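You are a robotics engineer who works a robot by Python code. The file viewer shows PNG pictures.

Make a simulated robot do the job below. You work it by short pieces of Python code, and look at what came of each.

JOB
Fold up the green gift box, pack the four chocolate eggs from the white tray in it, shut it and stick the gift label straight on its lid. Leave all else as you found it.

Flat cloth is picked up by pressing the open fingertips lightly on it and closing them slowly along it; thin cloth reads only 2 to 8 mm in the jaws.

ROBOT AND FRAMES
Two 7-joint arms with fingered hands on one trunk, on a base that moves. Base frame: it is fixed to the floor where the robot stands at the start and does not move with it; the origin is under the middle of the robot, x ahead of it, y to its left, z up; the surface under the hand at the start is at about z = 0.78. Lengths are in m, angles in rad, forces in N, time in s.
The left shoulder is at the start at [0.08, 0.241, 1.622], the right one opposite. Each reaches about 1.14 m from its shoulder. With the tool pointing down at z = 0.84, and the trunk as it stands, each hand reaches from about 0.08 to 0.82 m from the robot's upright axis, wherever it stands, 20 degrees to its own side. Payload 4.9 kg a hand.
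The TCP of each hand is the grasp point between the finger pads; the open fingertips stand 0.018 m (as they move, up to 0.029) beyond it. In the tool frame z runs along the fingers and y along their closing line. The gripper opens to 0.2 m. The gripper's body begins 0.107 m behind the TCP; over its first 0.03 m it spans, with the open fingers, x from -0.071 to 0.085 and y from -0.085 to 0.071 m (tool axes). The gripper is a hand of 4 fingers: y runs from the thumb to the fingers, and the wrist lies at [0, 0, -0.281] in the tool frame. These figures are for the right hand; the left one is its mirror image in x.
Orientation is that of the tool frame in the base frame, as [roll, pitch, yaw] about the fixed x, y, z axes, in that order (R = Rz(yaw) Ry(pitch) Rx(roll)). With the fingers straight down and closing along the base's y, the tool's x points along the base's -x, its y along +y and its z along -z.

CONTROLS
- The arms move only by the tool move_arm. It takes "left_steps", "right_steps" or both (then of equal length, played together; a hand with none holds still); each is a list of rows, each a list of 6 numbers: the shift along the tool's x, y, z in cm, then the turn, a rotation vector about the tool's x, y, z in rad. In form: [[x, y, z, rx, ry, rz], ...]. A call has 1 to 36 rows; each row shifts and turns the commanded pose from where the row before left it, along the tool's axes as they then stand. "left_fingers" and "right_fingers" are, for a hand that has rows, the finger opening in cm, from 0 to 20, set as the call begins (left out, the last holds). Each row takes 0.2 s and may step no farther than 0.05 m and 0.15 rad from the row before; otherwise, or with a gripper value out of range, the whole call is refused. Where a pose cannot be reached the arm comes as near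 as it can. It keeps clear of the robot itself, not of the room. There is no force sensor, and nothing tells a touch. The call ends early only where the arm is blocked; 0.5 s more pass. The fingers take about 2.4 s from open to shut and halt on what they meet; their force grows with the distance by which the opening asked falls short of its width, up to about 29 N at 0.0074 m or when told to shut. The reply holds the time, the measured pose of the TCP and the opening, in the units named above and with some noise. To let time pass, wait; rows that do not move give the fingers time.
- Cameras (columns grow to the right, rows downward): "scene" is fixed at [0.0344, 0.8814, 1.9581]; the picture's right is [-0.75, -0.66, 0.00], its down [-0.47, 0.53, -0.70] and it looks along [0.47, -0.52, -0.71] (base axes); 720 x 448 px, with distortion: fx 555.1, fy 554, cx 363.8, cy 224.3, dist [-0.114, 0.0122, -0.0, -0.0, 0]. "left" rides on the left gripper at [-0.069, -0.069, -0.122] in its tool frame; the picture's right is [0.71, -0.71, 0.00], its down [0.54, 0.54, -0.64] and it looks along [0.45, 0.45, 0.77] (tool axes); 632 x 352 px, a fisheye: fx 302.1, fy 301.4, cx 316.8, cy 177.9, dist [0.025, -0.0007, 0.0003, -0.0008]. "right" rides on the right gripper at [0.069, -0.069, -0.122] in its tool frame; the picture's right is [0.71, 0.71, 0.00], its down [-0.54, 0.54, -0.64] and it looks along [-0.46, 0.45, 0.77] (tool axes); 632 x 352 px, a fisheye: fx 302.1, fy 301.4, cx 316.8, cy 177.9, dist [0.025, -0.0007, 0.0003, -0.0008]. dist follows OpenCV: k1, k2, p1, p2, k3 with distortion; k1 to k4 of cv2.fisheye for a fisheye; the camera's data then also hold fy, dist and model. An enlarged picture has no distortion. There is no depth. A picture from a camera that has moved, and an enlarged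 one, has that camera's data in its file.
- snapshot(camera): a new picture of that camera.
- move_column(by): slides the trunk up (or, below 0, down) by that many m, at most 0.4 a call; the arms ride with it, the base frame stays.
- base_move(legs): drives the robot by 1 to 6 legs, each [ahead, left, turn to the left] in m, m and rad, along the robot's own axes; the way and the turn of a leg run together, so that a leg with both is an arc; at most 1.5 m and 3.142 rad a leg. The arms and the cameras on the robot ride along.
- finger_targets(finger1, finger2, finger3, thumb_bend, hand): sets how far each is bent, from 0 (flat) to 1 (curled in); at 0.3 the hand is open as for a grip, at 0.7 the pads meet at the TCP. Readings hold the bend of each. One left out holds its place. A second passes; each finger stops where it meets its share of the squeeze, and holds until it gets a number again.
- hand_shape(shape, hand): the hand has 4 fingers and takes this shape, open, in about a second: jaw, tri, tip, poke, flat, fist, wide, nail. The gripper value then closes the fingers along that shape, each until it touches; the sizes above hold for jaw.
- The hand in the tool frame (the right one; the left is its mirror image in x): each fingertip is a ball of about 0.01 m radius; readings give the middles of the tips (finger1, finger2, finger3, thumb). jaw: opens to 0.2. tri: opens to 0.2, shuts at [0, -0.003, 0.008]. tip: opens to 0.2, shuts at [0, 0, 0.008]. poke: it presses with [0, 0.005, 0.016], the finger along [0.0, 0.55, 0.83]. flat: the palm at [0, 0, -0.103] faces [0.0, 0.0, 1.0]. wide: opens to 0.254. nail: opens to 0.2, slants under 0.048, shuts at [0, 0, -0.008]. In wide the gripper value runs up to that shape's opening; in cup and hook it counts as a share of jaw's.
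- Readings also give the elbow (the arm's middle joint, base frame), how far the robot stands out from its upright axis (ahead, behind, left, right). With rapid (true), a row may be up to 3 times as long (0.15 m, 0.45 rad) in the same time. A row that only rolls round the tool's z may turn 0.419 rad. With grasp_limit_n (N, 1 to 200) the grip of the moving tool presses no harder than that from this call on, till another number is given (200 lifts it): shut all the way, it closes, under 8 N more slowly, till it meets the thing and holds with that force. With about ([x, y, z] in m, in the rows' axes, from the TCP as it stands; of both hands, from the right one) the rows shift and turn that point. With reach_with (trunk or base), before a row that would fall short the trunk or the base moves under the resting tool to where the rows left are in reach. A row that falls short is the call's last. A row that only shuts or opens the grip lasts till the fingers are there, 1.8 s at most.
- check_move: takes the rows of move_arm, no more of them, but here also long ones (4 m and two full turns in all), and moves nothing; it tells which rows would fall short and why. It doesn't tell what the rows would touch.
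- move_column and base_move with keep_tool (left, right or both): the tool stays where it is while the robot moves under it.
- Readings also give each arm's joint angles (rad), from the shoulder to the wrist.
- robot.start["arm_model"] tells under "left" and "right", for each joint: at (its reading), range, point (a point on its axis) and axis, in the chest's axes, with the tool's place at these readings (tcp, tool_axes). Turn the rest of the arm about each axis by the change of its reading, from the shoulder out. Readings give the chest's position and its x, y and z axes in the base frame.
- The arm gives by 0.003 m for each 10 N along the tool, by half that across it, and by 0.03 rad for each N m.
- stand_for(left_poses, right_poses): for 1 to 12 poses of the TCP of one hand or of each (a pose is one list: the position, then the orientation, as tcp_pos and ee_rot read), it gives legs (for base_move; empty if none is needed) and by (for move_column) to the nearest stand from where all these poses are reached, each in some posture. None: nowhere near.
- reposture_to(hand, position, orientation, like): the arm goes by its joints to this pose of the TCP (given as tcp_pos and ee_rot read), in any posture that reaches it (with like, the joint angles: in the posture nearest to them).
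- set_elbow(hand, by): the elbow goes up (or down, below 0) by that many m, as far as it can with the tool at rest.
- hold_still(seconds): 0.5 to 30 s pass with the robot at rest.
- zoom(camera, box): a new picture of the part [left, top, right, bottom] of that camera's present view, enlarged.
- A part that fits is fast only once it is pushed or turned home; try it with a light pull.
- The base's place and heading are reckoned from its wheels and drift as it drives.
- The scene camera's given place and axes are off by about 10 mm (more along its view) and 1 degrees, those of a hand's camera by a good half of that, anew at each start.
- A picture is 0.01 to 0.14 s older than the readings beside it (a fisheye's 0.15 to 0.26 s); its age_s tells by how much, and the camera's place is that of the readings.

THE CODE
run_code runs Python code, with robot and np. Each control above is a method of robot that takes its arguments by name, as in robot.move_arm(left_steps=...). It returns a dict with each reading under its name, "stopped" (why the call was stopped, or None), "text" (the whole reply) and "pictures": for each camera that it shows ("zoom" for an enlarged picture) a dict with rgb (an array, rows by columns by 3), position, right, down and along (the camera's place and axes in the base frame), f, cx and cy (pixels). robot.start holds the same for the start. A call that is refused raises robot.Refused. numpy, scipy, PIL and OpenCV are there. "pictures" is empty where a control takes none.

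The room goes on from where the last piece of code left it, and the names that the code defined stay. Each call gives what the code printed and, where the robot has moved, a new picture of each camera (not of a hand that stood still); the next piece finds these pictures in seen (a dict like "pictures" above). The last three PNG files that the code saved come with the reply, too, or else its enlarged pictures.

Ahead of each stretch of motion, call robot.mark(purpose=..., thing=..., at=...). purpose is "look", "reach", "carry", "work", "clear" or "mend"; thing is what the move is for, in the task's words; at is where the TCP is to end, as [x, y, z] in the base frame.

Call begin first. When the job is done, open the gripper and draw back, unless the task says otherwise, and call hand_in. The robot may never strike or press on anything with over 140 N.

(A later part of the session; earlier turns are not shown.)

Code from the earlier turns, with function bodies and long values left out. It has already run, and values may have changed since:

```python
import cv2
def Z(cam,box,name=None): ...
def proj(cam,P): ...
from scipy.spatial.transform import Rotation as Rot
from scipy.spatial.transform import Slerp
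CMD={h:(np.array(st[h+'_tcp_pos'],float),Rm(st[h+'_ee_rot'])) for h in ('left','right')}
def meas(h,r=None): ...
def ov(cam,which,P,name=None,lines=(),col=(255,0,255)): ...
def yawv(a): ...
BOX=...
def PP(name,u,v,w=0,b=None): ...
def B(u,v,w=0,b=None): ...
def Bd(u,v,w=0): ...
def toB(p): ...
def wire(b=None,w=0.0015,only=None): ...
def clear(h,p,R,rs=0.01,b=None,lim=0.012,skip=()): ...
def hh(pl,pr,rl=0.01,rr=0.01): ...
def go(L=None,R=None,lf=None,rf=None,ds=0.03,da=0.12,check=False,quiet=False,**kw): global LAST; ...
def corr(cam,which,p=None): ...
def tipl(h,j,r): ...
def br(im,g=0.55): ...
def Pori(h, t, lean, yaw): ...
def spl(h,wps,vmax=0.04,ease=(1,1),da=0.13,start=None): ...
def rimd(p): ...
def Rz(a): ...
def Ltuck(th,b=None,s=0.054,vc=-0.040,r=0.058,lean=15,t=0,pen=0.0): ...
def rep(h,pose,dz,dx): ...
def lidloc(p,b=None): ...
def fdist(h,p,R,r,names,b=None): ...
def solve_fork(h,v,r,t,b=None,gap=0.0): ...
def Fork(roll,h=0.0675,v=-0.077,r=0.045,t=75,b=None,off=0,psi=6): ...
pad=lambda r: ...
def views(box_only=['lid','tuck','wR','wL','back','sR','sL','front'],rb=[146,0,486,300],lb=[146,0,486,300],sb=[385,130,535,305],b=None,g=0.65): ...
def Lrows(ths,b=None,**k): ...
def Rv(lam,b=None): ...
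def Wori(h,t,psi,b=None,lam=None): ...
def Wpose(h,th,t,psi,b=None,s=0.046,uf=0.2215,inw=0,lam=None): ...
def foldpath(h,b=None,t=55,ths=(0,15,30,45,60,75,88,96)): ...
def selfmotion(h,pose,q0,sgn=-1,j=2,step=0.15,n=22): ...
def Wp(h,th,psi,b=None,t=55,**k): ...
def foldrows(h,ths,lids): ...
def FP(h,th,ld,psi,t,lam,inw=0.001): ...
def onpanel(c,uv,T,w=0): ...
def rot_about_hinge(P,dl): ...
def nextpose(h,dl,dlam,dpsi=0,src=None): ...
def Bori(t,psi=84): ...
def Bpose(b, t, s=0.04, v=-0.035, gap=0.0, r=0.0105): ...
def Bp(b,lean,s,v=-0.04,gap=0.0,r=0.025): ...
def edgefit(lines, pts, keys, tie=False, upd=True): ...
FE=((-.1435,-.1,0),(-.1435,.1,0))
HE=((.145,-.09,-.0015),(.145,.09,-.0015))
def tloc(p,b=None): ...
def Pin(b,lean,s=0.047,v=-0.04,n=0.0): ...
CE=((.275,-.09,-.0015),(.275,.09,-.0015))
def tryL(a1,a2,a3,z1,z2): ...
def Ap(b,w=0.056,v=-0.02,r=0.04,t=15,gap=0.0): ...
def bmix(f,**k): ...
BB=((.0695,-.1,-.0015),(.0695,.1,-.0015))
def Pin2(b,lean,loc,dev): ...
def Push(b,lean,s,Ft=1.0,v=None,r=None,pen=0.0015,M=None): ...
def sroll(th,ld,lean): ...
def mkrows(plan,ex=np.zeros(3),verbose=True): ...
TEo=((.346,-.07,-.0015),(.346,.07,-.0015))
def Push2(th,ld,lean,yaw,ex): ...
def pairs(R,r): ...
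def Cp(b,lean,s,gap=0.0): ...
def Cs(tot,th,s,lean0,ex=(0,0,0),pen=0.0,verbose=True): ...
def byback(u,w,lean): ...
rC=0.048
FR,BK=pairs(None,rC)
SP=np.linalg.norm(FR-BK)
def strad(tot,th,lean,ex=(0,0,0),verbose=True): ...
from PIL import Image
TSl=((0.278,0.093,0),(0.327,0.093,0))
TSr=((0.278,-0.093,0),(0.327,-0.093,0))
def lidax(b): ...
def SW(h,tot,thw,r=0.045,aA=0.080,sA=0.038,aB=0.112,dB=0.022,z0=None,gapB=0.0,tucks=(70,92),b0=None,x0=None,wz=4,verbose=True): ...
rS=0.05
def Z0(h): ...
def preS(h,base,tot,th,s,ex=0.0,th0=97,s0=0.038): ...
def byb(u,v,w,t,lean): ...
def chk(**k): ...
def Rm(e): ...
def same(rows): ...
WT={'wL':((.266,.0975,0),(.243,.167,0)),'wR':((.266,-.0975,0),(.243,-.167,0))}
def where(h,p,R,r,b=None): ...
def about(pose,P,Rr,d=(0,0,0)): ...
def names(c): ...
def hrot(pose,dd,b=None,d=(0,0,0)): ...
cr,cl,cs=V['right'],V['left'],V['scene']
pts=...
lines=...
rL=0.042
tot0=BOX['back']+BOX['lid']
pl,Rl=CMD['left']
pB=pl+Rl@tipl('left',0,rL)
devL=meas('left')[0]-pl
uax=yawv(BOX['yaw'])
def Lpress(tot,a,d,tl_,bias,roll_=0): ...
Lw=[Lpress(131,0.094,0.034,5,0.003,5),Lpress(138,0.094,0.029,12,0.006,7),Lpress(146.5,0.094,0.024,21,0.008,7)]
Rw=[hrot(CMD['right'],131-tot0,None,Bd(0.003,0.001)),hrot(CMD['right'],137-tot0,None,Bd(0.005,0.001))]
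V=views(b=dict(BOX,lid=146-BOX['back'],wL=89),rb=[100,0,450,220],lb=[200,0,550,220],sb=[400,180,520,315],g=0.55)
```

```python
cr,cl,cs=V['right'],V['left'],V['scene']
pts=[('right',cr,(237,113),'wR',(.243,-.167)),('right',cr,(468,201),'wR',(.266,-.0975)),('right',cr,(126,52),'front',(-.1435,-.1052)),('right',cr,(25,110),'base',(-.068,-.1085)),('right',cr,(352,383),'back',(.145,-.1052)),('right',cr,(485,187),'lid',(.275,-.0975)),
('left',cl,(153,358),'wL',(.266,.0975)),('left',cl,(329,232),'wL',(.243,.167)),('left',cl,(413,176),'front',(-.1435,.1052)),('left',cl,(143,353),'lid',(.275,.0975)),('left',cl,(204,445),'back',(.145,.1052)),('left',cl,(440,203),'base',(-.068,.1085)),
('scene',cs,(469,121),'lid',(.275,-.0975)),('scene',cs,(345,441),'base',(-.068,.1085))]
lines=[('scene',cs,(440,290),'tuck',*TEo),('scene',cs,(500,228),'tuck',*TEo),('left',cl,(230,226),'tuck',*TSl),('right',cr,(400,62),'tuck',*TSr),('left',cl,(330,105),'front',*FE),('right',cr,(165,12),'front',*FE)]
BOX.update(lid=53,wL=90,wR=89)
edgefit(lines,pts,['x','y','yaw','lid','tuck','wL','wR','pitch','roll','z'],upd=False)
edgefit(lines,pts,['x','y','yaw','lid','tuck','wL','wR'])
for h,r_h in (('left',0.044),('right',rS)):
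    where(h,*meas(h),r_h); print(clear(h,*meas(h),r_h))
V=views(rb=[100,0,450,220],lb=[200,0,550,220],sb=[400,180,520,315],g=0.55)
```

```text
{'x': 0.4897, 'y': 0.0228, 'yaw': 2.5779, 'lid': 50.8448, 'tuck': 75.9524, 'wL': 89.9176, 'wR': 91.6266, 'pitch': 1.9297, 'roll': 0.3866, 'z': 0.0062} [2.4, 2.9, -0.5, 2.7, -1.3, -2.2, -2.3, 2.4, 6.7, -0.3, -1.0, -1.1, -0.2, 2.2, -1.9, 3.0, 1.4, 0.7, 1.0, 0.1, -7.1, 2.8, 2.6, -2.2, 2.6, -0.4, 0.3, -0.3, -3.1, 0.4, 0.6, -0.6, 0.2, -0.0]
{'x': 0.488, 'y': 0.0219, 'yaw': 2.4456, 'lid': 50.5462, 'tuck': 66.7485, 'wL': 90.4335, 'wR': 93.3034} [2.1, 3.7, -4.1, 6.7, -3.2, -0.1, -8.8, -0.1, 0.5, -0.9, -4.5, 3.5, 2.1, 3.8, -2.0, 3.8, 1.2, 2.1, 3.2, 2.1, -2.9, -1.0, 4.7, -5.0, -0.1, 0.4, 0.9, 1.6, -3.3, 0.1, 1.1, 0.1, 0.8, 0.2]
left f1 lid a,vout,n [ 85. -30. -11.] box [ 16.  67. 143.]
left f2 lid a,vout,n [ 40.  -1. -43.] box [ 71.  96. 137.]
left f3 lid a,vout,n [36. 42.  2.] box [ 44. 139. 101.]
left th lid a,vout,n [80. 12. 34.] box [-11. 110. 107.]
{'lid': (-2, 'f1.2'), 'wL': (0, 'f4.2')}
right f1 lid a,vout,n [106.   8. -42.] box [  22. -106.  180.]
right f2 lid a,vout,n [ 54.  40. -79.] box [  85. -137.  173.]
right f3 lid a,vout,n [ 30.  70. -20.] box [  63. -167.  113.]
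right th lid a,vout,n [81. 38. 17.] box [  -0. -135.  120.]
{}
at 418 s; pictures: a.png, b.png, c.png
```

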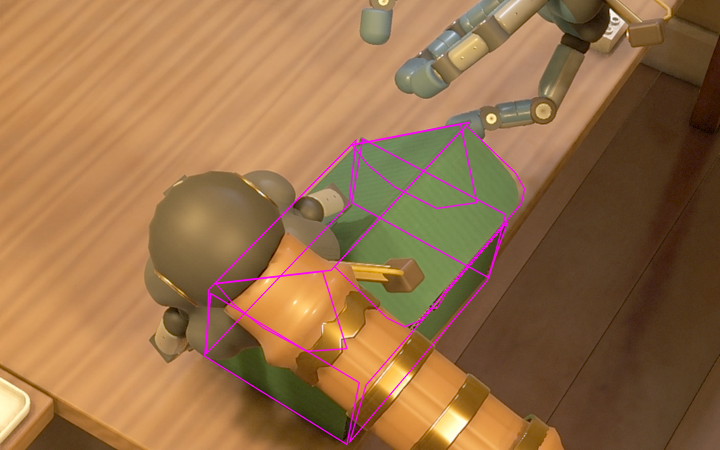

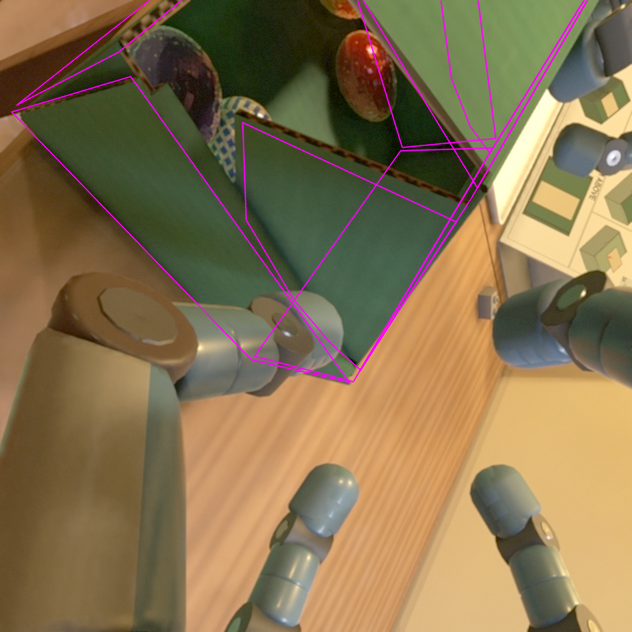

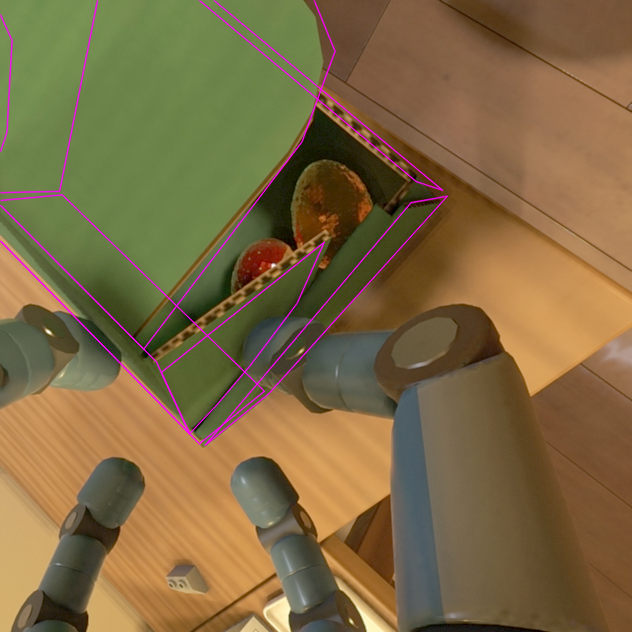

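```python
BOX['tuck']=77.0; BOX['wL']=BOX['wR']=89.5; BOX['x']=0.489
vC=-0.01
print('FR/BK',FR,BK,SP)
for tot,th,lean in ((128,77,10),(138,77,14),(138,77,18),(138,106,14),(138,106,20),(146,106,22),(146,106,28),(152,106,28),(152,106,34),(156,104,32),(156,104,38)):
    strad(tot,th,lean)
bT=dict(BOX,x=BOX['x']+0.022,yaw=3.0)
LA=Ap(bT,w=0.056,v=0.0,r=0.042,t=22)
print(np.round(toB(LA[0]),3),np.round(LA[0],3),clear('left',*LA,0.042,bT,0.02))
where('left',*LA,0.042,bT)
```

```text
FR/BK [ 0.024   -0.024    0.00824] [-0.024    0.024    0.00824] 0.06788225099390856
128 77 10 s 0.052 a 0.008 [461.  11. 963.] tip [-73. 152.] {}
138 77 14 s 0.048 a 0.015 [449.  10. 943.] tip [-84. 126.] {}
138 77 18 s 0.050 a 0.010 [446.  10. 944.] tip [-84. 126.] {}
138 106 14 s 0.042 a 0.038 [466.  11. 928.] tip [-57. 102.] {}
138 106 20 s 0.046 a 0.032 [462.  11. 928.] tip [-57. 102.] {}
146 106 22 s 0.042 a 0.038 [457.  10. 914.] tip [-59.  84.] {}
146 106 28 s 0.046 a 0.032 [454.  10. 913.] tip [-59.  84.] {}
152 106 28 s 0.042 a 0.038 [452.  10. 903.] tip [-59.  70.] {}
152 106 34 s 0.046 a 0.032 [448.  10. 902.] tip [-59.  70.] {'front': (9, 'f1.2')}
156 104 32 s 0.042 a 0.036 [447.  10. 896.] tip [-61.  62.] {'front': (4, 'f1.2')}
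156 104 38 s 0.046 a 0.031 [444.  10. 894.] tip [-61.  62.] {'front': (0, 'f1.2')}
[0.144 0.003 0.063] [0.632 0.031 0.842] {'back': (0, 'f3.1'), 'lid': (0, 'f3.1'), 'wL': (19, 'f3.0')}
left f1 lid a,vout,n [ -64. -129.  -42.] box [170. -31.  67.]
left f2 lid a,vout,n [-84. -74. -30.] box [176.  24.  45.]
left f3 lid a,vout,n [-40. -67.   9.] box [117.  31.  45.]
left th lid a,vout,n [ -20. -121.   -3.] box [111. -24.  67.]
at 418 s; pictures: none, as the robot has not moved
```

```python
RP=strad(128,77,15,ex=(0.004,0,0.002))
sl_=Slerp([0,1],Rot.from_matrix([CMD['right'][1],RP[1]]))
wr_=[(B(0.025,-0.125,0.19),sl_(0.3).as_matrix()),(B(-0.008,-0.065,0.208),sl_(0.72).as_matrix()),RP]
rowsR=spl('right',wr_,vmax=0.03)
pl,Rl=CMD['left']
sl2=Slerp([0,1],Rot.from_matrix([Rl,LA[1]]))
wl_=[(pl+Bd(0.018,0.004,0.016),sl2(0.03).as_matrix()),(B(0.09,0.11,0.148),sl2(0.3).as_matrix()),(B(0.152,0.06,0.112),sl2(0.75).as_matrix()),(LA[0]+Bd(0.006,0.008,0.012),sl2(0.97).as_matrix()),LA]
rowsL=spl('left',wl_,vmax=0.028)
k0=4
rowsL=[(pl,Rl,1)]*k0+rowsL
rowsR=rowsR+[rowsR[-1]]*(len(rowsL)-len(rowsR))
print(len(rowsL),len(rowsR))
for k,(a1,a2) in enumerate(zip(rowsL,rowsR)):
    print(k,np.round(toB(a1[0]),3),clear('left',a1[0],a1[1],0.042,None,0.012),'|',np.round(toB(a2[0]),3),clear('right',a2[0],a2[1],0.049,None,0.015),hh(a1[:2],a2[:2],0.042,0.049))
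chk(L=rowsL,R=rowsR)
```

```text
128 77 15 s 0.054 a 0.002 [457.  11. 965.] tip [-73. 152.] {}
15 15
0 [0.029 0.107 0.127] {'lid': (-3, 'f1.2'), 'wL': (-1, 'f4.2')} | [ 0.038 -0.143  0.159] {} (155, 'f1.1', 'f1.2')
1 [0.029 0.107 0.127] {'lid': (-3, 'f1.2'), 'wL': (-1, 'f4.2')} | [ 0.033 -0.136  0.176] {} (148, 'f1.1', 'f1.2')
2 [0.029 0.107 0.127] {'lid': (-3, 'f1.2'), 'wL': (-1, 'f4.2')} | [ 0.026 -0.127  0.188] {} (140, 'f1.1', 'f1.2')
3 [0.029 0.107 0.127] {'lid': (-3, 'f1.2'), 'wL': (-1, 'f4.2')} | [ 0.019 -0.115  0.196] {} (128, 'f1.1', 'f1.2')
4 [0.039 0.11  0.137] {'lid': (11, 'f4.2'), 'wL': (1, 'f4.2')} | [ 0.01  -0.1    0.202] {'lid': (7, 'f4.2'), 'tuck': (11, 'f4.2'), 'wR': (12, 'f4.2')} (117, 'f1.1', 'f1.2')
5 [0.058 0.111 0.145] {'lid': (0, 'f4.2'), 'wL': (0, 'f4.2')} | [ 0.    -0.082  0.206] {'lid': (5, 'f4.2'), 'tuck': (7, 'f4.2'), 'wR': (14, 'f4.2')} (111, 'f1.1', 'f2.2')
6 [0.077 0.111 0.147] {'lid': (6, 'f4.2'), 'wL': (6, 'f4.2')} | [-0.008 -0.064  0.208] {'lid': (13, 'f4.2'), 'tuck': (12, 'f4.2')} (92, 'f1.1', 'f2.2')
7 [0.095 0.109 0.148] {} | [-0.016 -0.045  0.204] {'tuck': (15, 'f4.2')} (76, 'cam', 'f2.0')
8 [0.116 0.101 0.142] {} | [-0.023 -0.023  0.194] {'tuck': (13, 'f4.2')} (38, 'cam', 'f2.0')
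9 [0.137 0.086 0.131] {} | [-0.026 -0.013  0.188] {'tuck': (11, 'f4.2')} (41, 'cam', 'f2.0')
10 [0.15  0.069 0.119] {} | [-0.026 -0.013  0.188] {'tuck': (11, 'f4.2')} (61, 'cam', 'f2.0')
11 [0.152 0.052 0.106] {} | [-0.026 -0.013  0.188] {'tuck': (11, 'f4.2')} (66, 'f4.0', 'f2.2')
12 [0.151 0.029 0.091] {} | [-0.026 -0.013  0.188] {'tuck': (11, 'f4.2')} (68, 'f4.0', 'f2.2')
13 [0.149 0.009 0.073] {} | [-0.026 -0.013  0.188] {'tuck': (11, 'f4.2')} (71, 'lobe', 'f2.1')
14 [0.144 0.003 0.063] {} | [-0.026 -0.013  0.188] {'tuck': (11, 'f4.2')} (68, 'lobe', 'f2.1')
15 rows; every row is in reach
at 418 s; pictures: scene
```

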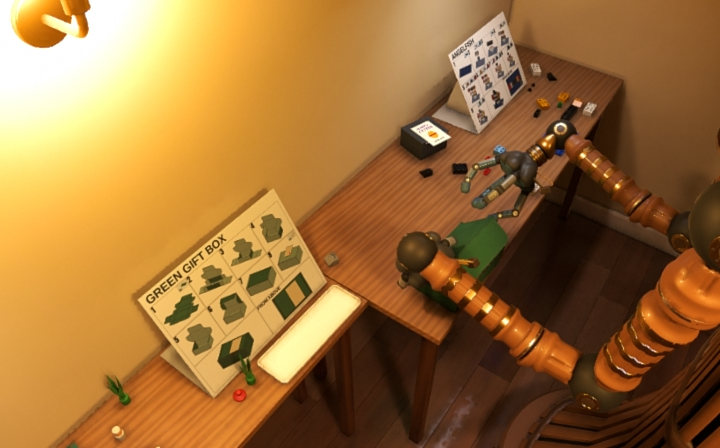

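```python
wr_=[(B(0.022,-0.135,0.198),sl_(0.35).as_matrix()),(B(-0.018,-0.07,0.218),sl_(0.8).as_matrix()),RP]
rowsR=spl('right',wr_,vmax=0.032)
wl_=[(pl+Bd(0.012,0.014,0.014),sl2(0.02).as_matrix()),(B(0.092,0.128,0.15),sl2(0.25).as_matrix()),(B(0.155,0.07,0.115),sl2(0.72).as_matrix()),(LA[0]+Bd(0.006,0.008,0.012),sl2(0.97).as_matrix()),LA]
rowsL=spl('left',wl_,vmax=0.03)
k0=len(rowsR)-4
rowsL=[(pl,Rl,1)]*k0+rowsL
rowsR=rowsR+[rowsR[-1]]*(len(rowsL)-len(rowsR))
b2=dict(BOX,lid=130-BOX['back'])
for k,(a1,a2) in enumerate(zip(rowsL,rowsR)):
    print(k,clear('left',a1[0],a1[1],0.042,b2 if k>k0 else None,0.010),'|',clear('right',a2[0],a2[1],0.049,None,0.012),hh(a1[:2],a2[:2],0.042,0.049)[0])
ok=chk(L=rowsL,R=rowsR)
```

```text
0 {'lid': (-3, 'f1.2'), 'wL': (-1, 'f4.2')} | {} 158
1 {'lid': (-3, 'f1.2'), 'wL': (-1, 'f4.2')} | {} 155
2 {'lid': (-3, 'f1.2'), 'wL': (-1, 'f4.2')} | {} 152
3 {'lid': (-3, 'f1.2'), 'wL': (-1, 'f4.2')} | {} 148
4 {'lid': (-3, 'f1.2'), 'wL': (-1, 'f4.2')} | {} 140
5 {'lid': (-3, 'f1.2'), 'wL': (-1, 'f4.2')} | {} 128
6 {'lid': (-3, 'f1.2'), 'wL': (-1, 'f4.2')} | {} 114
7 {'lid': (9, 'f1.2'), 'wL': (9, 'f4.2')} | {} 110
8 {} | {} 91
9 {} | {} 75
10 {} | {'tuck': (11, 'f1.2')} 53
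11 {} | {'tuck': (11, 'f1.2')} 46
12 {} | {'tuck': (11, 'f1.2')} 51
13 {} | {'tuck': (11, 'f1.2')} 65
14 {} | {'tuck': (11, 'f1.2')} 69
15 {} | {'tuck': (11, 'f1.2')} 69
16 {} | {'tuck': (11, 'f1.2')} 71
17 {} | {'tuck': (11, 'f1.2')} 68
18 rows; every row is in reach
at 418 s; pictures: scene
```

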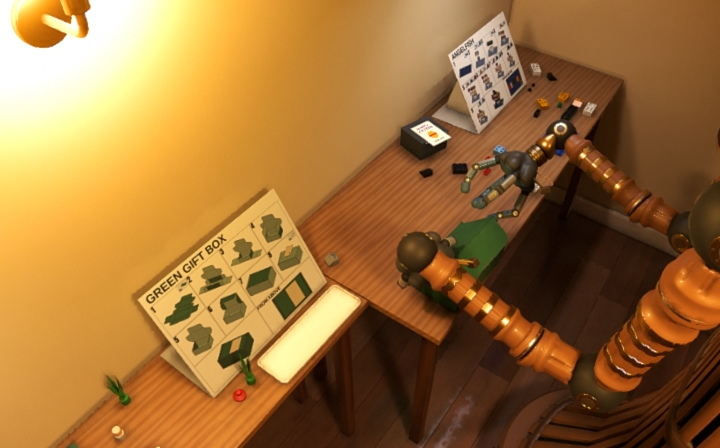

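```python
rowsL=[(pl,Rl,1)]*2+rowsL; rowsR=rowsR+[rowsR[-1]]*2
Vprev=V
robot.mark(purpose='reach',thing='tuck flap of the green gift box lid',at=RP[0].tolist())
go(L=rowsL,R=rowsR,rf=7.6)
V=views(rb=[146,0,486,300],lb=[260,0,600,300],sb=[400,180,520,315],g=0.55)
```

```text
left tcp [0.6323 0.0316 0.8413] err mm [-0.2  0.4 -0.6] rot err [-0.003  0.002  0.004] w 0.0676 q [-0.187, 0.476, 0.045, 1.176, 0.363, -1.614, 0.885]
   tips [[-0.0426, -0.0001, 0.0072], [0.0007, 0.0432, 0.0084], [0.0442, -0.0004, 0.0094], [-0.0001, -0.0447, 0.0076]]
right tcp [0.4624 0.0095 0.9674] err mm [-1.   2.   0.9] rot err [-0.003  0.006  0.   ] w 0.076 q [-0.031, 0.157, -0.578, 2.009, -0.059, -1.922, -0.243]
   tips [[0.0492, 0.0008, 0.008], [-0.0001, 0.0481, 0.0078], [-0.0477, 0.0002, 0.0079], [0.0, -0.0481, 0.0081]]
t 422.7 stopped None
at 423 s; pictures: scene, right, left, a.png, b.png, c.png
```

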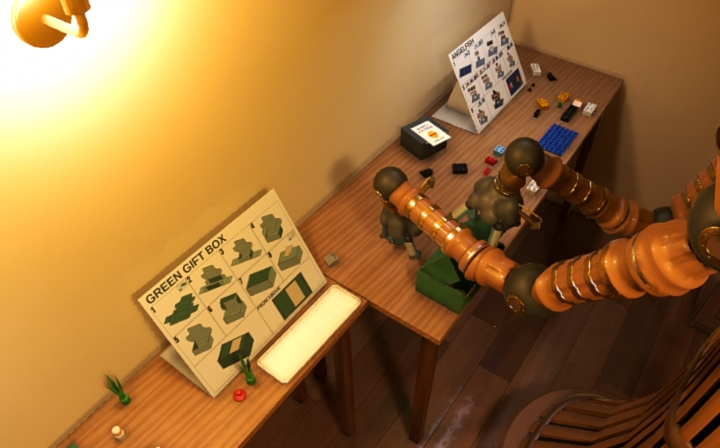

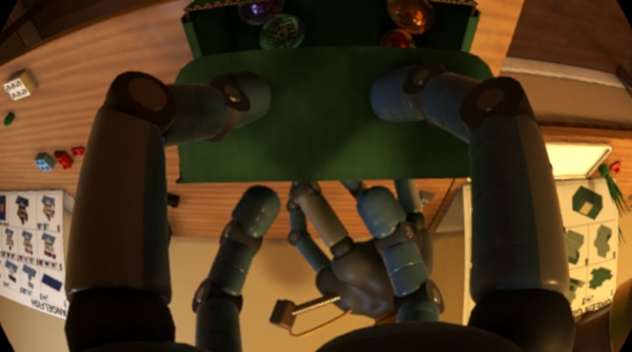

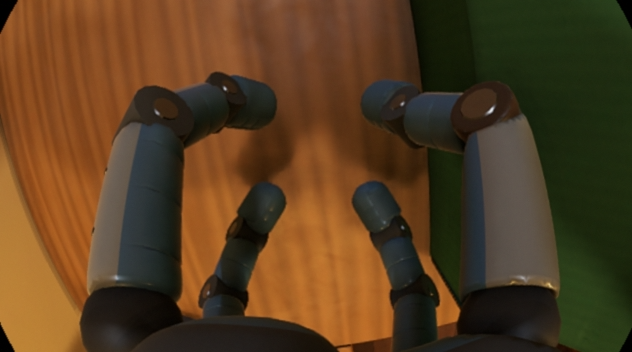

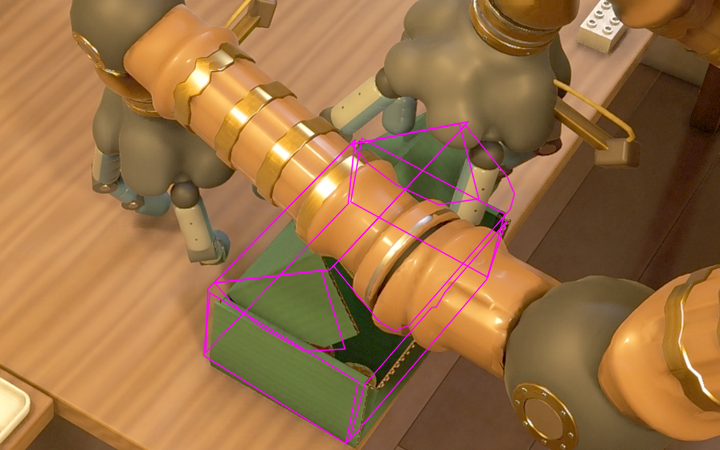

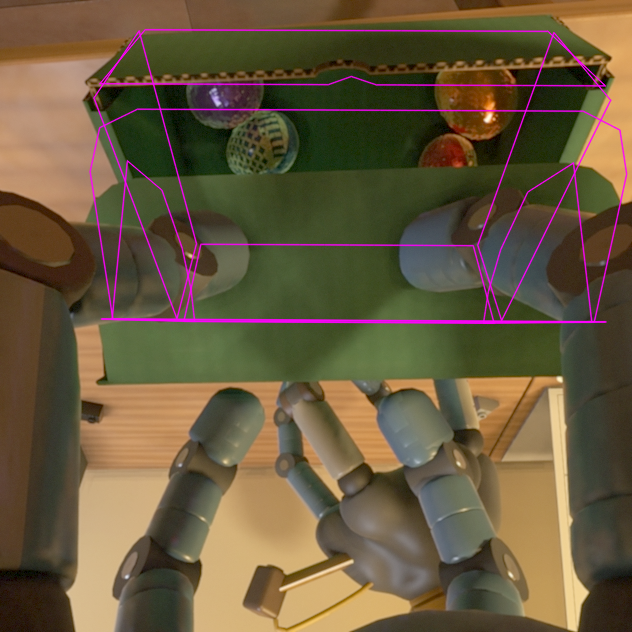

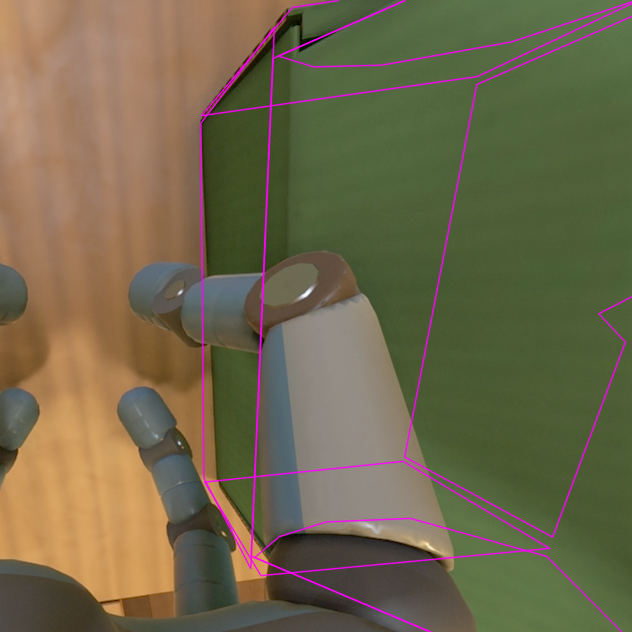

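```python
cr,cl,cs=V['right'],V['left'],V['scene']
pts=[('right',cr,(100,382),'lid',(.275,-.0975)),('right',cr,(88,82),'front',(-.1435,-.1052)),('right',cr,(608,60),'front',(-.1435,.1052)),('right',cr,(133,33),'base',(-.068,-.1052)),('right',cr,(553,17),'base',(-.068,.1052)),
('left',cl,(202,121),'base',(.068,-.1085)),('left',cl,(220,487),'base',(.068,.1085)),('left',cl,(289,12),'back',(.145,-.1052)),
('scene',cs,(357,333),'wL',(.243,.167)),('scene',cs,(352,448),'base',(-.068,.1085)),('scene',cs,(211,365),'base',(.068,.1085)),('scene',cs,(368,390),'front',(-.1435,.1052))]
lines=[('right',cr,(160,177),'tuck',*TEo),('right',cr,(540,165),'tuck',*TEo),('right',cr,(550,377),'lid',*CE),('right',cr,(102,350),'tuck',*TSr),('left',cl,(288,200),'lid',*HE),('scene',cs,(335,288),'wL',*WT['wL'])]
BOX.update(lid=40)
edgefit(lines,pts,['x','y','yaw','lid','tuck','back','front','pitch','roll','z'],upd=False)
edgefit(lines,pts,['x','y','yaw','lid','tuck'])
p,R=meas('right')
for j in range(4): print(j,tloc(p+R@tipl('right',j,0.048)),np.round(1000*(lidloc(p+R@tipl('right',j,0.048))-[.275,0,0]),1))
print(clear('right',p,R,0.048),clear('left',*meas('left'),0.044,None,0.04))
V=views(rb=[146,0,486,300],lb=[260,0,600,300],sb=[400,180,520,315],g=0.55)
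```

```text
{'x': 0.4857, 'y': 0.0212, 'yaw': 4.6526, 'lid': 39.5818, 'tuck': 77.2123, 'back': 87.4599, 'front': 87.0453, 'pitch': 1.4194, 'roll': -0.3132, 'z': 0.0038} [-0.3, -0.0, 0.7, 0.2, 1.7, 0.3, 3.4, -0.0, -3.4, -1.8, 0.6, -3.5, -2.3, 0.1, 0.7, 5.1, -0.5, -1.2, 2.2, -1.5, -0.8, -3.8, 4.4, -1.5, 0.1, -0.3, -0.2, -0.2, 1.2, -0.5]
{'x': 0.4837, 'y': 0.0205, 'yaw': 4.5633, 'lid': 39.6722, 'tuck': 80.54} [0.8, -1.7, 0.6, -1.4, -0.3, -0.2, 2.7, -4.9, -3.6, -5.9, 0.7, -1.8, -2.3, -4.0, -4.8, 9.5, -1.0, -1.3, 3.2, -0.5, 0.1, -1.6, 4.5, -1.3, 0.7, 0.8, -0.8, 1.2, 4.3, 0.8]
0 [ 44.9  25.7 -11.9] [19.1 25.7 42.4]
1 [-21.2  23.4   3.1] [ -6.6  23.4 -20.4]
2 [-19.1 -44.5   1.8] [ -4.9 -44.5 -18.6]
3 [ 47.1 -42.1 -13.2] [ 20.7 -42.1  44.2]
{'lid': (6, 'f3.2'), 'tuck': (-1, 'f1.2')} {'back': (23, 'f4.1'), 'lid': (23, 'f4.1'), 'wL': (37, 'f3.0'), 'table': (32, 'f2.2')}
at 423 s; pictures: a.png, b.png, c.png
```

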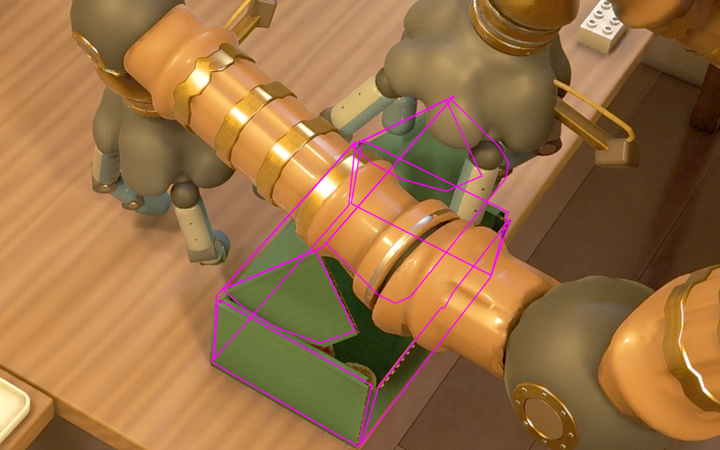

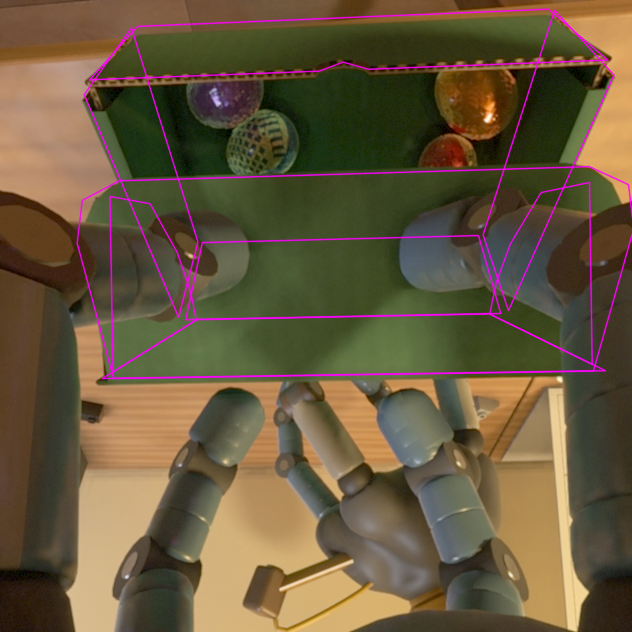

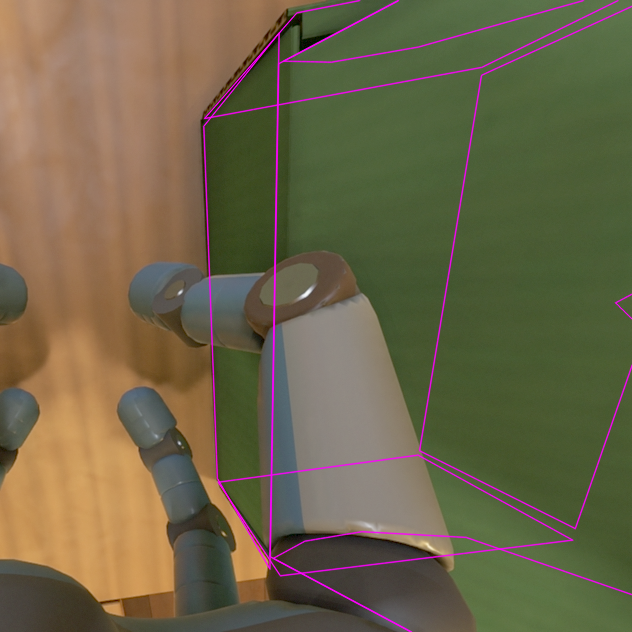

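```python
BOX.update(x=0.4845,tuck=78.5)
def stradb(b,tot,th,lean,ex=(0,0,0),verbose=True):
    sv_=dict(BOX); BOX.update(b)
    try: w=strad(tot,th,lean,ex,verbose)
    finally: BOX.clear(); BOX.update(sv_)
    return w
vC=-0.008
dx=0.025
W1=stradb({'x':BOX['x']+0.002,'yaw':4.0},131,83,15)
W2=stradb({'x':BOX['x']+0.012,'yaw':3.5},135,95,15)
W3=stradb({'x':BOX['x']+dx,'yaw':3.0},136,96,15)
print(CMD['right'][0],clear('left',*meas('left'),0.044,dict(BOX,x=BOX['x']+dx,yaw=3.0),0.02),hh(CMD['left'],W3,0.044,0.048))
if chk(R=[(*W1,2),(*W2,2),(*W3,2)]):
    robot.mark(purpose='work',thing='green gift box (back from the table edge)',at=W3[0].tolist())
    go(R=[(*W1,2),(*W2,2),(*W3,2)])
    V=views(b=dict(BOX,x=BOX['x']+dx,yaw=3.0,lid=136-BOX['back'],tuck=96),rb=[146,0,486,300],lb=[260,0,600,300],sb=[400,180,520,315],g=0.55)
```

```text
131 83 15 s 0.050 a 0.011 [455.  10. 954.] tip [-73. 138.] {}
135 95 15 s 0.045 a 0.025 [469.  11. 939.] tip [-67. 117.] {}
136 96 15 s 0.045 a 0.027 [482.  11. 936.] tip [-67. 114.] {}
[0.46343803 0.00751642 0.96652203] {'back': (0, 'f4.1'), 'lid': (0, 'f4.1'), 'wL': (16, 'f3.0')} (48, 'lobe', 'f2.1')
6 rows; every row is in reach
right tcp [0.4783 0.0106 0.938 ] err mm [-5.2  2.6  1.5] rot err [-0.003  0.005  0.002] w 0.076 q [-0.026, 0.157, -0.569, 1.929, -0.052, -1.84, -0.262]
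   tips [[0.0479, 0.0003, 0.0082], [-0.0001, 0.0481, 0.0078], [-0.0477, 0.0002, 0.0079], [0.0, -0.0481, 0.0081]]
t 425.0 stopped None
at 425 s; pictures: scene, right, a.png, b.png, c.png
```

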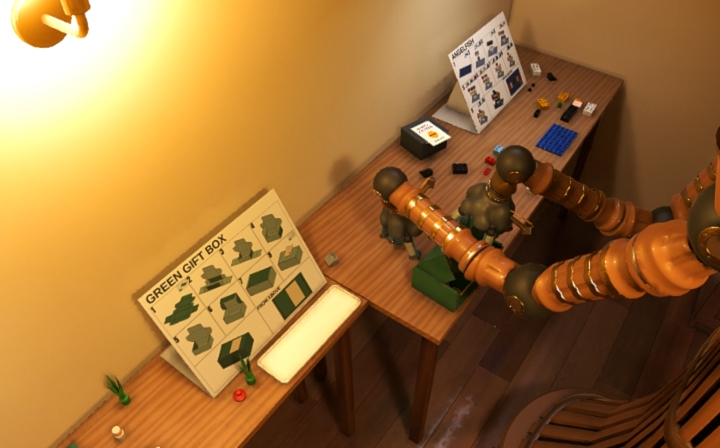

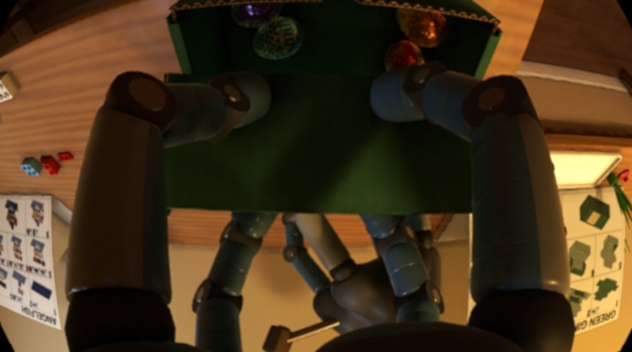

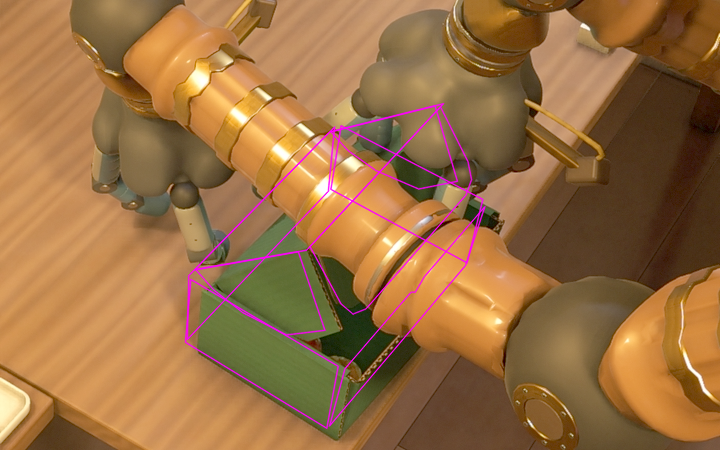

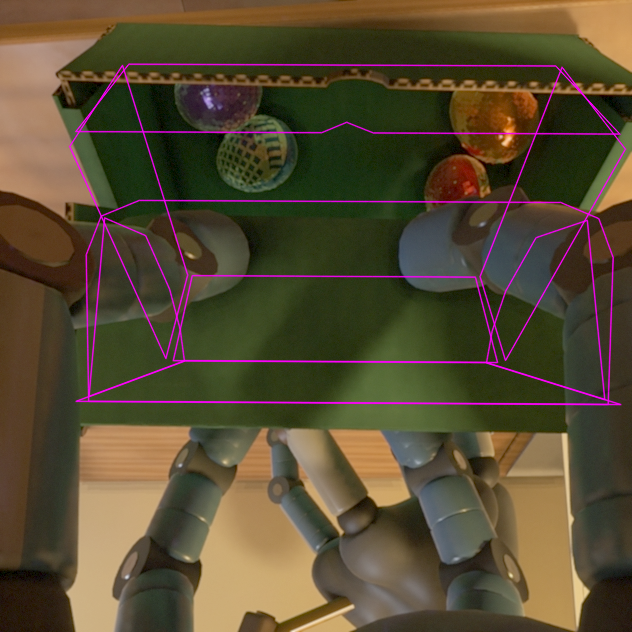

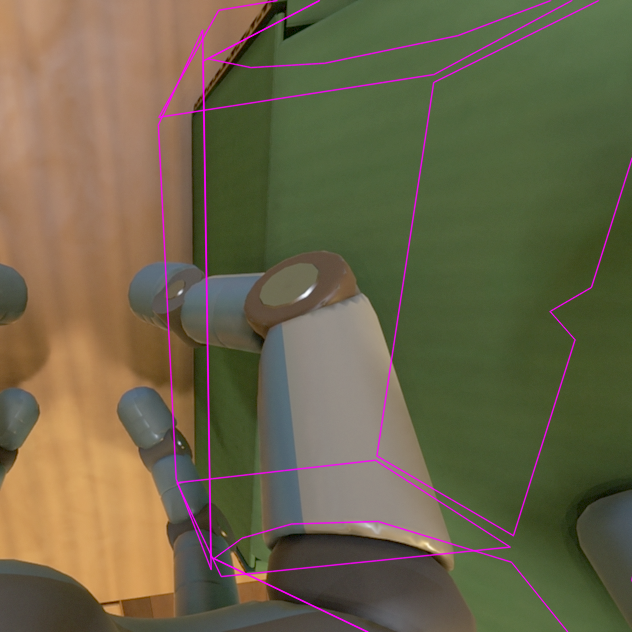

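```python
cr,cl,cs=V['right'],V['left'],V['scene']
pts=[('right',cr,(58,74),'front',(-.1435,-.1052)),('right',cr,(113,27),'base',(-.068,-.1052)),('right',cr,(581,37),'base',(-.068,.1052)),('right',cr,(80,426),'lid',(.275,-.0975)),
('left',cl,(193,108),'base',(.068,-.1085)),('left',cl,(252,568),'back',(.145,.1052)),('left',cl,(272,3),'back',(.145,-.1052)),
('scene',cs,(340,328),'wL',(.243,.167)),('scene',cs,(337,440),'base',(-.068,.1085)),('scene',cs,(197,352),'base',(.068,.1085)),('scene',cs,(350,381),'front',(-.1435,.1052)),('scene',cs,(499,215),'front',(-.1435,-.1052))]
lines=[('right',cr,(260,217),'tuck',*TEo),('right',cr,(400,218),'tuck',*TEo),('right',cr,(550,432),'lid',*CE),('right',cr,(600,86),'front',*FE),('left',cl,(266,200),'lid',*HE),('left',cl,(196,400),'back',*BB),('scene',cs,(318,275),'wL',*WT['wL'])]
BOX.update(lid=44,tuck=108,x=0.493)
edgefit(lines,pts,['x','y','yaw','lid','tuck','back','front','pitch','roll','z'],upd=False)
edgefit(lines,pts,['x','y','yaw','lid','tuck'])
p,R=meas('right')
for j in range(4): print(j,tloc(p+R@tipl('right',j,0.048)),np.round(1000*(lidloc(p+R@tipl('right',j,0.048))-[.275,0,0]),1))
print(clear('right',p,R,0.048),clear('left',*meas('left'),0.044,None,0.04))
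for vv in (-.1085,.1085):
    P=B(-.068,vv); print(P,P[0]-(0.4272-0.1*P[1]))
```

```text
{'x': 0.4945, 'y': 0.0212, 'yaw': 2.0035, 'lid': 38.8743, 'tuck': 111.6967, 'back': 90.669, 'front': 83.7422, 'pitch': -0.6804, 'roll': -0.769, 'z': 0.0036} [-1.5, 1.7, 3.2, -0.5, -3.6, -1.0, -6.9, 0.2, 0.4, 0.6, -3.0, 1.2, 2.9, 5.1, -0.0, 0.2, 1.3, -1.5, 0.3, -1.6, 5.2, -0.2, 3.3, 0.5, -0.1, 0.1, 0.0, 0.4, 0.1, 1.6, 1.5]
{'x': 0.4924, 'y': 0.0204, 'yaw': 1.8537, 'lid': 40.7932, 'tuck': 109.2843} [-0.2, 0.4, 3.5, -7.3, -4.5, -5.6, -8.0, -1.2, 1.7, 1.2, -6.1, -1.9, -2.6, 6.2, -0.6, -1.4, 2.2, -0.1, 1.4, -0.9, 4.5, -0.3, 2.5, 1.9, -0.3, 0.3, 0.9, 1.0, 3.1, 0.5, 1.3]
0 [ 52.3  23.9 -11.1] [-6.8 23.9 53.1]
1 [ 2.4 25.3 34.8] [-33.6  25.3  -9.3]
2 [  1.4 -42.5  36. ] [-34.4 -42.5 -10.5]
3 [ 51.4 -44.  -10. ] [ -7.6 -44.   51.8]
{'lid': (-3, 'f2.2'), 'tuck': (-3, 'f4.2')} {'back': (16, 'f3.0'), 'lid': (16, 'f3.0'), 'eBL': (31, 'f3.0'), 'wL': (25, 'f3.0'), 'sL': (35, 'f3.0'), 'aL': (33, 'f3.0'), 'bL': (33, 'f3.0'), 'table': (32, 'f3.2')}
[ 0.42796096 -0.09022045  0.7785    ] -0.008261081579599261
[0.42094152 0.12666599 0.7785    ] 0.006408116877936132
at 425 s; pictures: none, as the robot has not moved
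```

```python
A0=Z('left',[380,0,480,100]); B0=Z('right',[160,0,300,120])
r=robot.hold_still(seconds=3)
A1=Z('left',[380,0,480,100]); B1=Z('right',[160,0,300,120])
def shift(a,b):
    g=lambda z: cv2.cvtColor(z['rgb'],cv2.COLOR_RGB2GRAY).astype(np.float32)
    w_=cv2.createHanningWindow(g(a).shape[::-1],cv2.CV_32F)
    return cv2.phaseCorrelate(g(a),g(b),w_)
print(shift(A0,A1),shift(B0,B1),A0['f'],B0['f'])
Image.fromarray(np.vstack([np.hstack([br(A0['rgb'],.5),br(A1['rgb'],.5)]),np.hstack([br(B0['rgb'],.5),br(B1['rgb'],.5)])])).save('a.png')
```

```text
((0.11897216570474711, 0.013839635112447013), 0.6151307361572981) ((-1.7247247998930675, -0.5348222208366451), 0.9588219986110925) 1333.3 1071.6
at 428 s; pictures: scene, a.png
```

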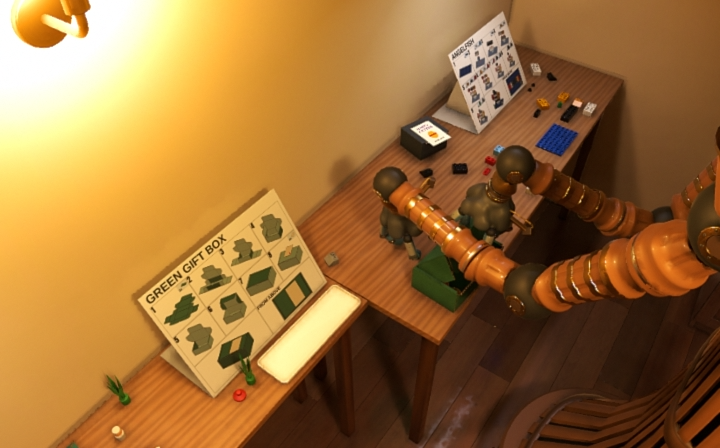

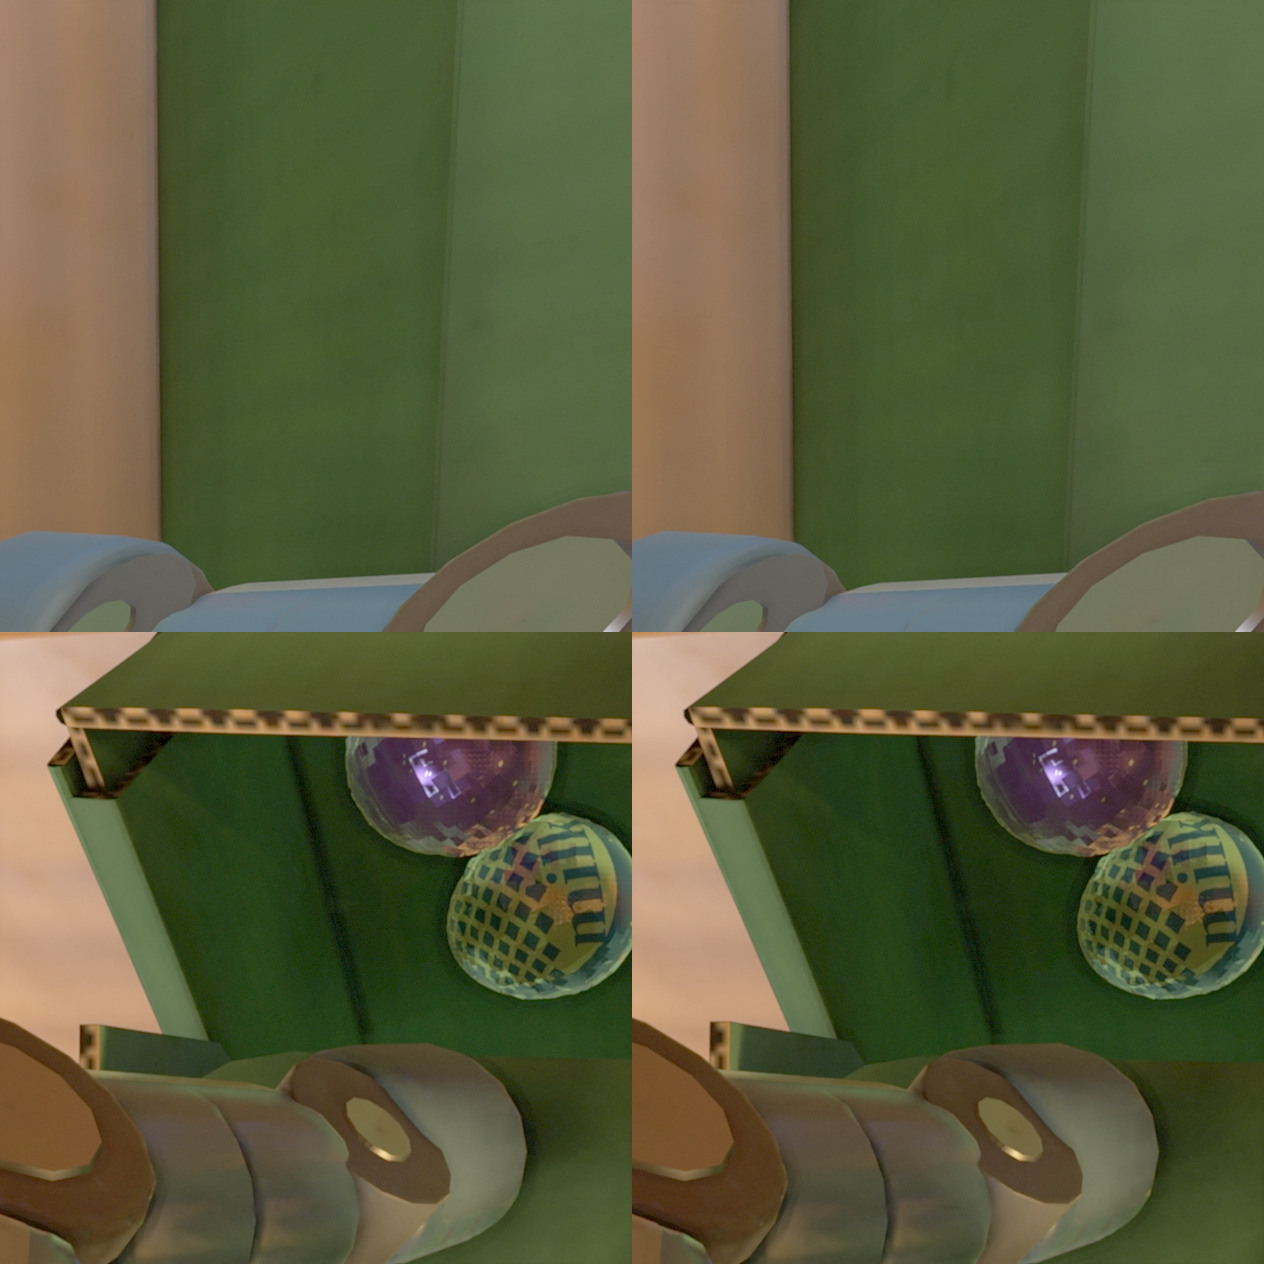

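```python
cc=corr(B1,'right')
for th in (89.5,80,70,60):
    b_=dict(BOX,wR=th); print(th,[np.round(proj(cc,PP('wR',u_,-v_,0,b_))).tolist() for u_,v_ in [(.243,.167),(.200,.167),(.168,.142),(.266,.0975)]],[np.round(toB(PP('wR',u_,-v_,0,b_))*1000).tolist() for u_,v_ in [(.243,.167),(.200,.167),(.168,.142)]])
z1=Z('right',[150,50,215,115]); zz=dict(z1); zz['rgb']=br(z1['rgb'],0.42); ov(zz,'right',[],'a.png',wire(BOX,0,['wR','sR','aR','tuck']))
z2=Z('left',[410,0,530,70]); Image.fromarray(br(z2['rgb'],0.45)).save('b.png')
z3=Z('left',[400,230,560,352]); Image.fromarray(br(z3['rgb'],0.45)).save('c.png')
```

```text
89.5 [[112.0, 406.0], [230.0, 424.0], [302.0, 554.0], [100.0, 905.0]] [[-43.0, -98.0, 113.0], [-17.0, -98.0, 79.0], [23.0, -98.0, 69.0]]
80 [[35.0, 412.0], [169.0, 429.0], [268.0, 556.0], [100.0, 905.0]] [[-43.0, -110.0, 114.0], [-16.0, -110.0, 80.0], [23.0, -105.0, 70.0]]
70 [[-42.0, 433.0], [108.0, 446.0], [235.0, 565.0], [100.0, 905.0]] [[-40.0, -121.0, 115.0], [-14.0, -121.0, 82.0], [25.0, -113.0, 71.0]]
60 [[-110.0, 468.0], [52.0, 473.0], [205.0, 579.0], [100.0, 905.0]] [[-36.0, -132.0, 119.0], [-10.0, -132.0, 85.0], [27.0, -120.0, 73.0]]
at 428 s; pictures: a.png, b.png, c.png
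```

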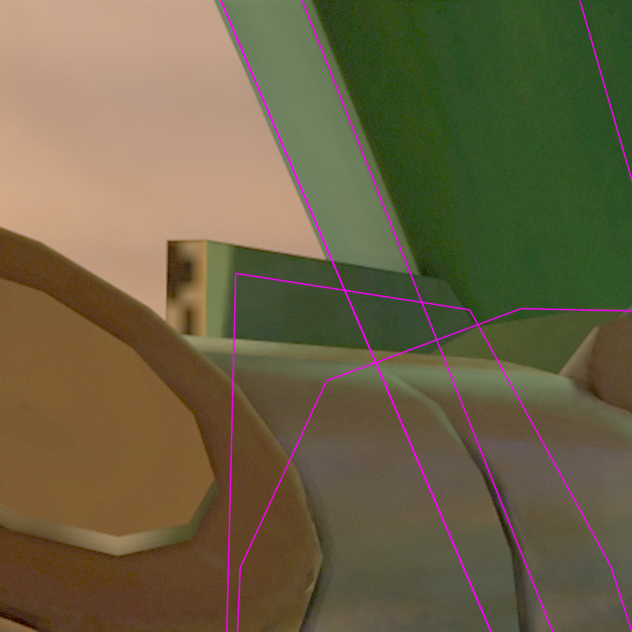

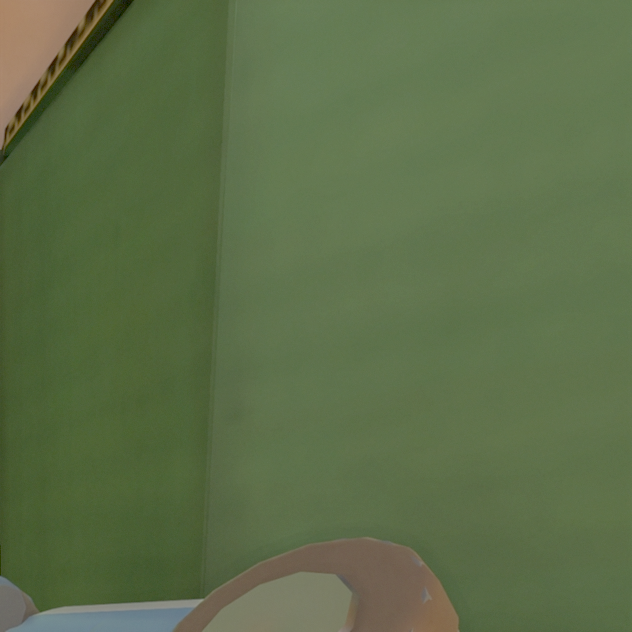

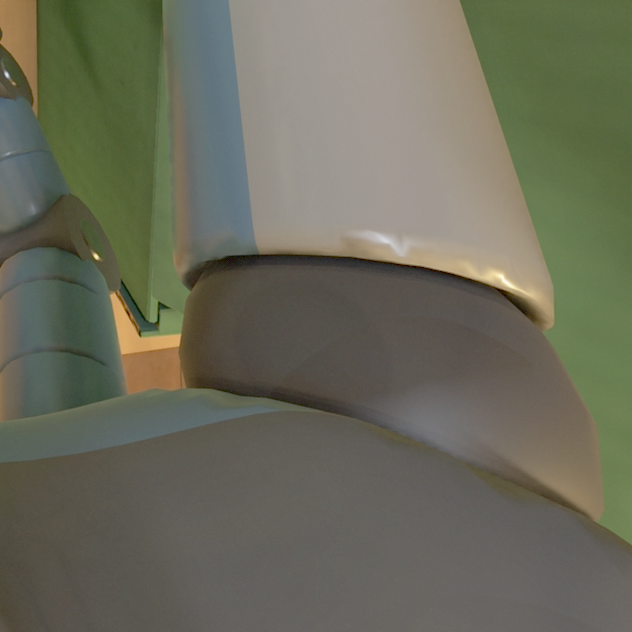

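```python
BOX.update(x=0.4932,y=0.0207,yaw=1.9)
def onlid(tot,a,lean,ex=(0,0,0),v=None,th=None):
    b_=dict(BOX,lid=tot-BOX['back']); R=Pori('right',0,lean,BOX['yaw']); p=PP('lid',0.145+a,vC if v is None else v,-0.0125,b_)-R@BK
    if th is not None: print(tot,np.round(p,3),clear('right',p,R,rC,dict(b_,tuck=th),0.015),hh(CMD['left'],(p,R),0.044,rC))
    return (p+np.array(ex)+[0.002,-0.003,0],R)
def thout(tot):
    b_=dict(BOX,lid=tot-BOX['back']); C=toB(PP('lid',.275,0,0,b_)); F=toB(PP('front',-.1435,0,-0.0015,b_))
    d=np.array([C[0]-F[0],C[2]-F[2]]); return np.degrees(np.arctan2(d[1],d[0])-np.arcsin(0.0015/np.linalg.norm(d)))+180-tot
print([(t,round(thout(t))) for t in (160,165,170,173,175,176,177,178,179,180)])
Ps=[strad(138,99,15),strad(146,87,16),onlid(155,0.111,12,th=78),onlid(165,0.111,5,th=78),onlid(171,0.111,0,th=60),onlid(175,0.111,-2,th=38)]
rowsR=[(*w,k) for w,k in zip(Ps,(2,2,2,2,2,2))]
ok=chk(R=rowsR)
```

```text
[(160, 82), (165, 74), (170, 62), (173, 51), (175, 41), (176, 34), (177, 27), (178, 19), (179, 10), (180, 0)]
138 99 15 s 0.043 a 0.031 [465.  12. 931.] tip [-65. 107.] {}
146 87 16 s 0.040 a 0.029 [454.  11. 922.] tip [-80.  95.] {}
155 [0.435 0.011 0.916] {'lid': (0, 'f3.2'), 'tuck': (10, 'f2.2')} (94, 'f4.0', 'f3.2')
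165 [0.427 0.01  0.903] {'lid': (0, 'f2.2'), 'tuck': (10, 'f2.2')} (96, 'lobe', 'f2.0')
171 [0.424 0.01  0.895] {'lid': (0, 'f3.2'), 'tuck': (10, 'f2.2')} (97, 'lobe', 'f2.0')
175 [0.422 0.01  0.888] {'lid': (0, 'f2.2'), 'tuck': (10, 'f3.2')} (97, 'f4.0', 'f3.1')
12 rows; every row is in reach
at 428 s; pictures: scene
```

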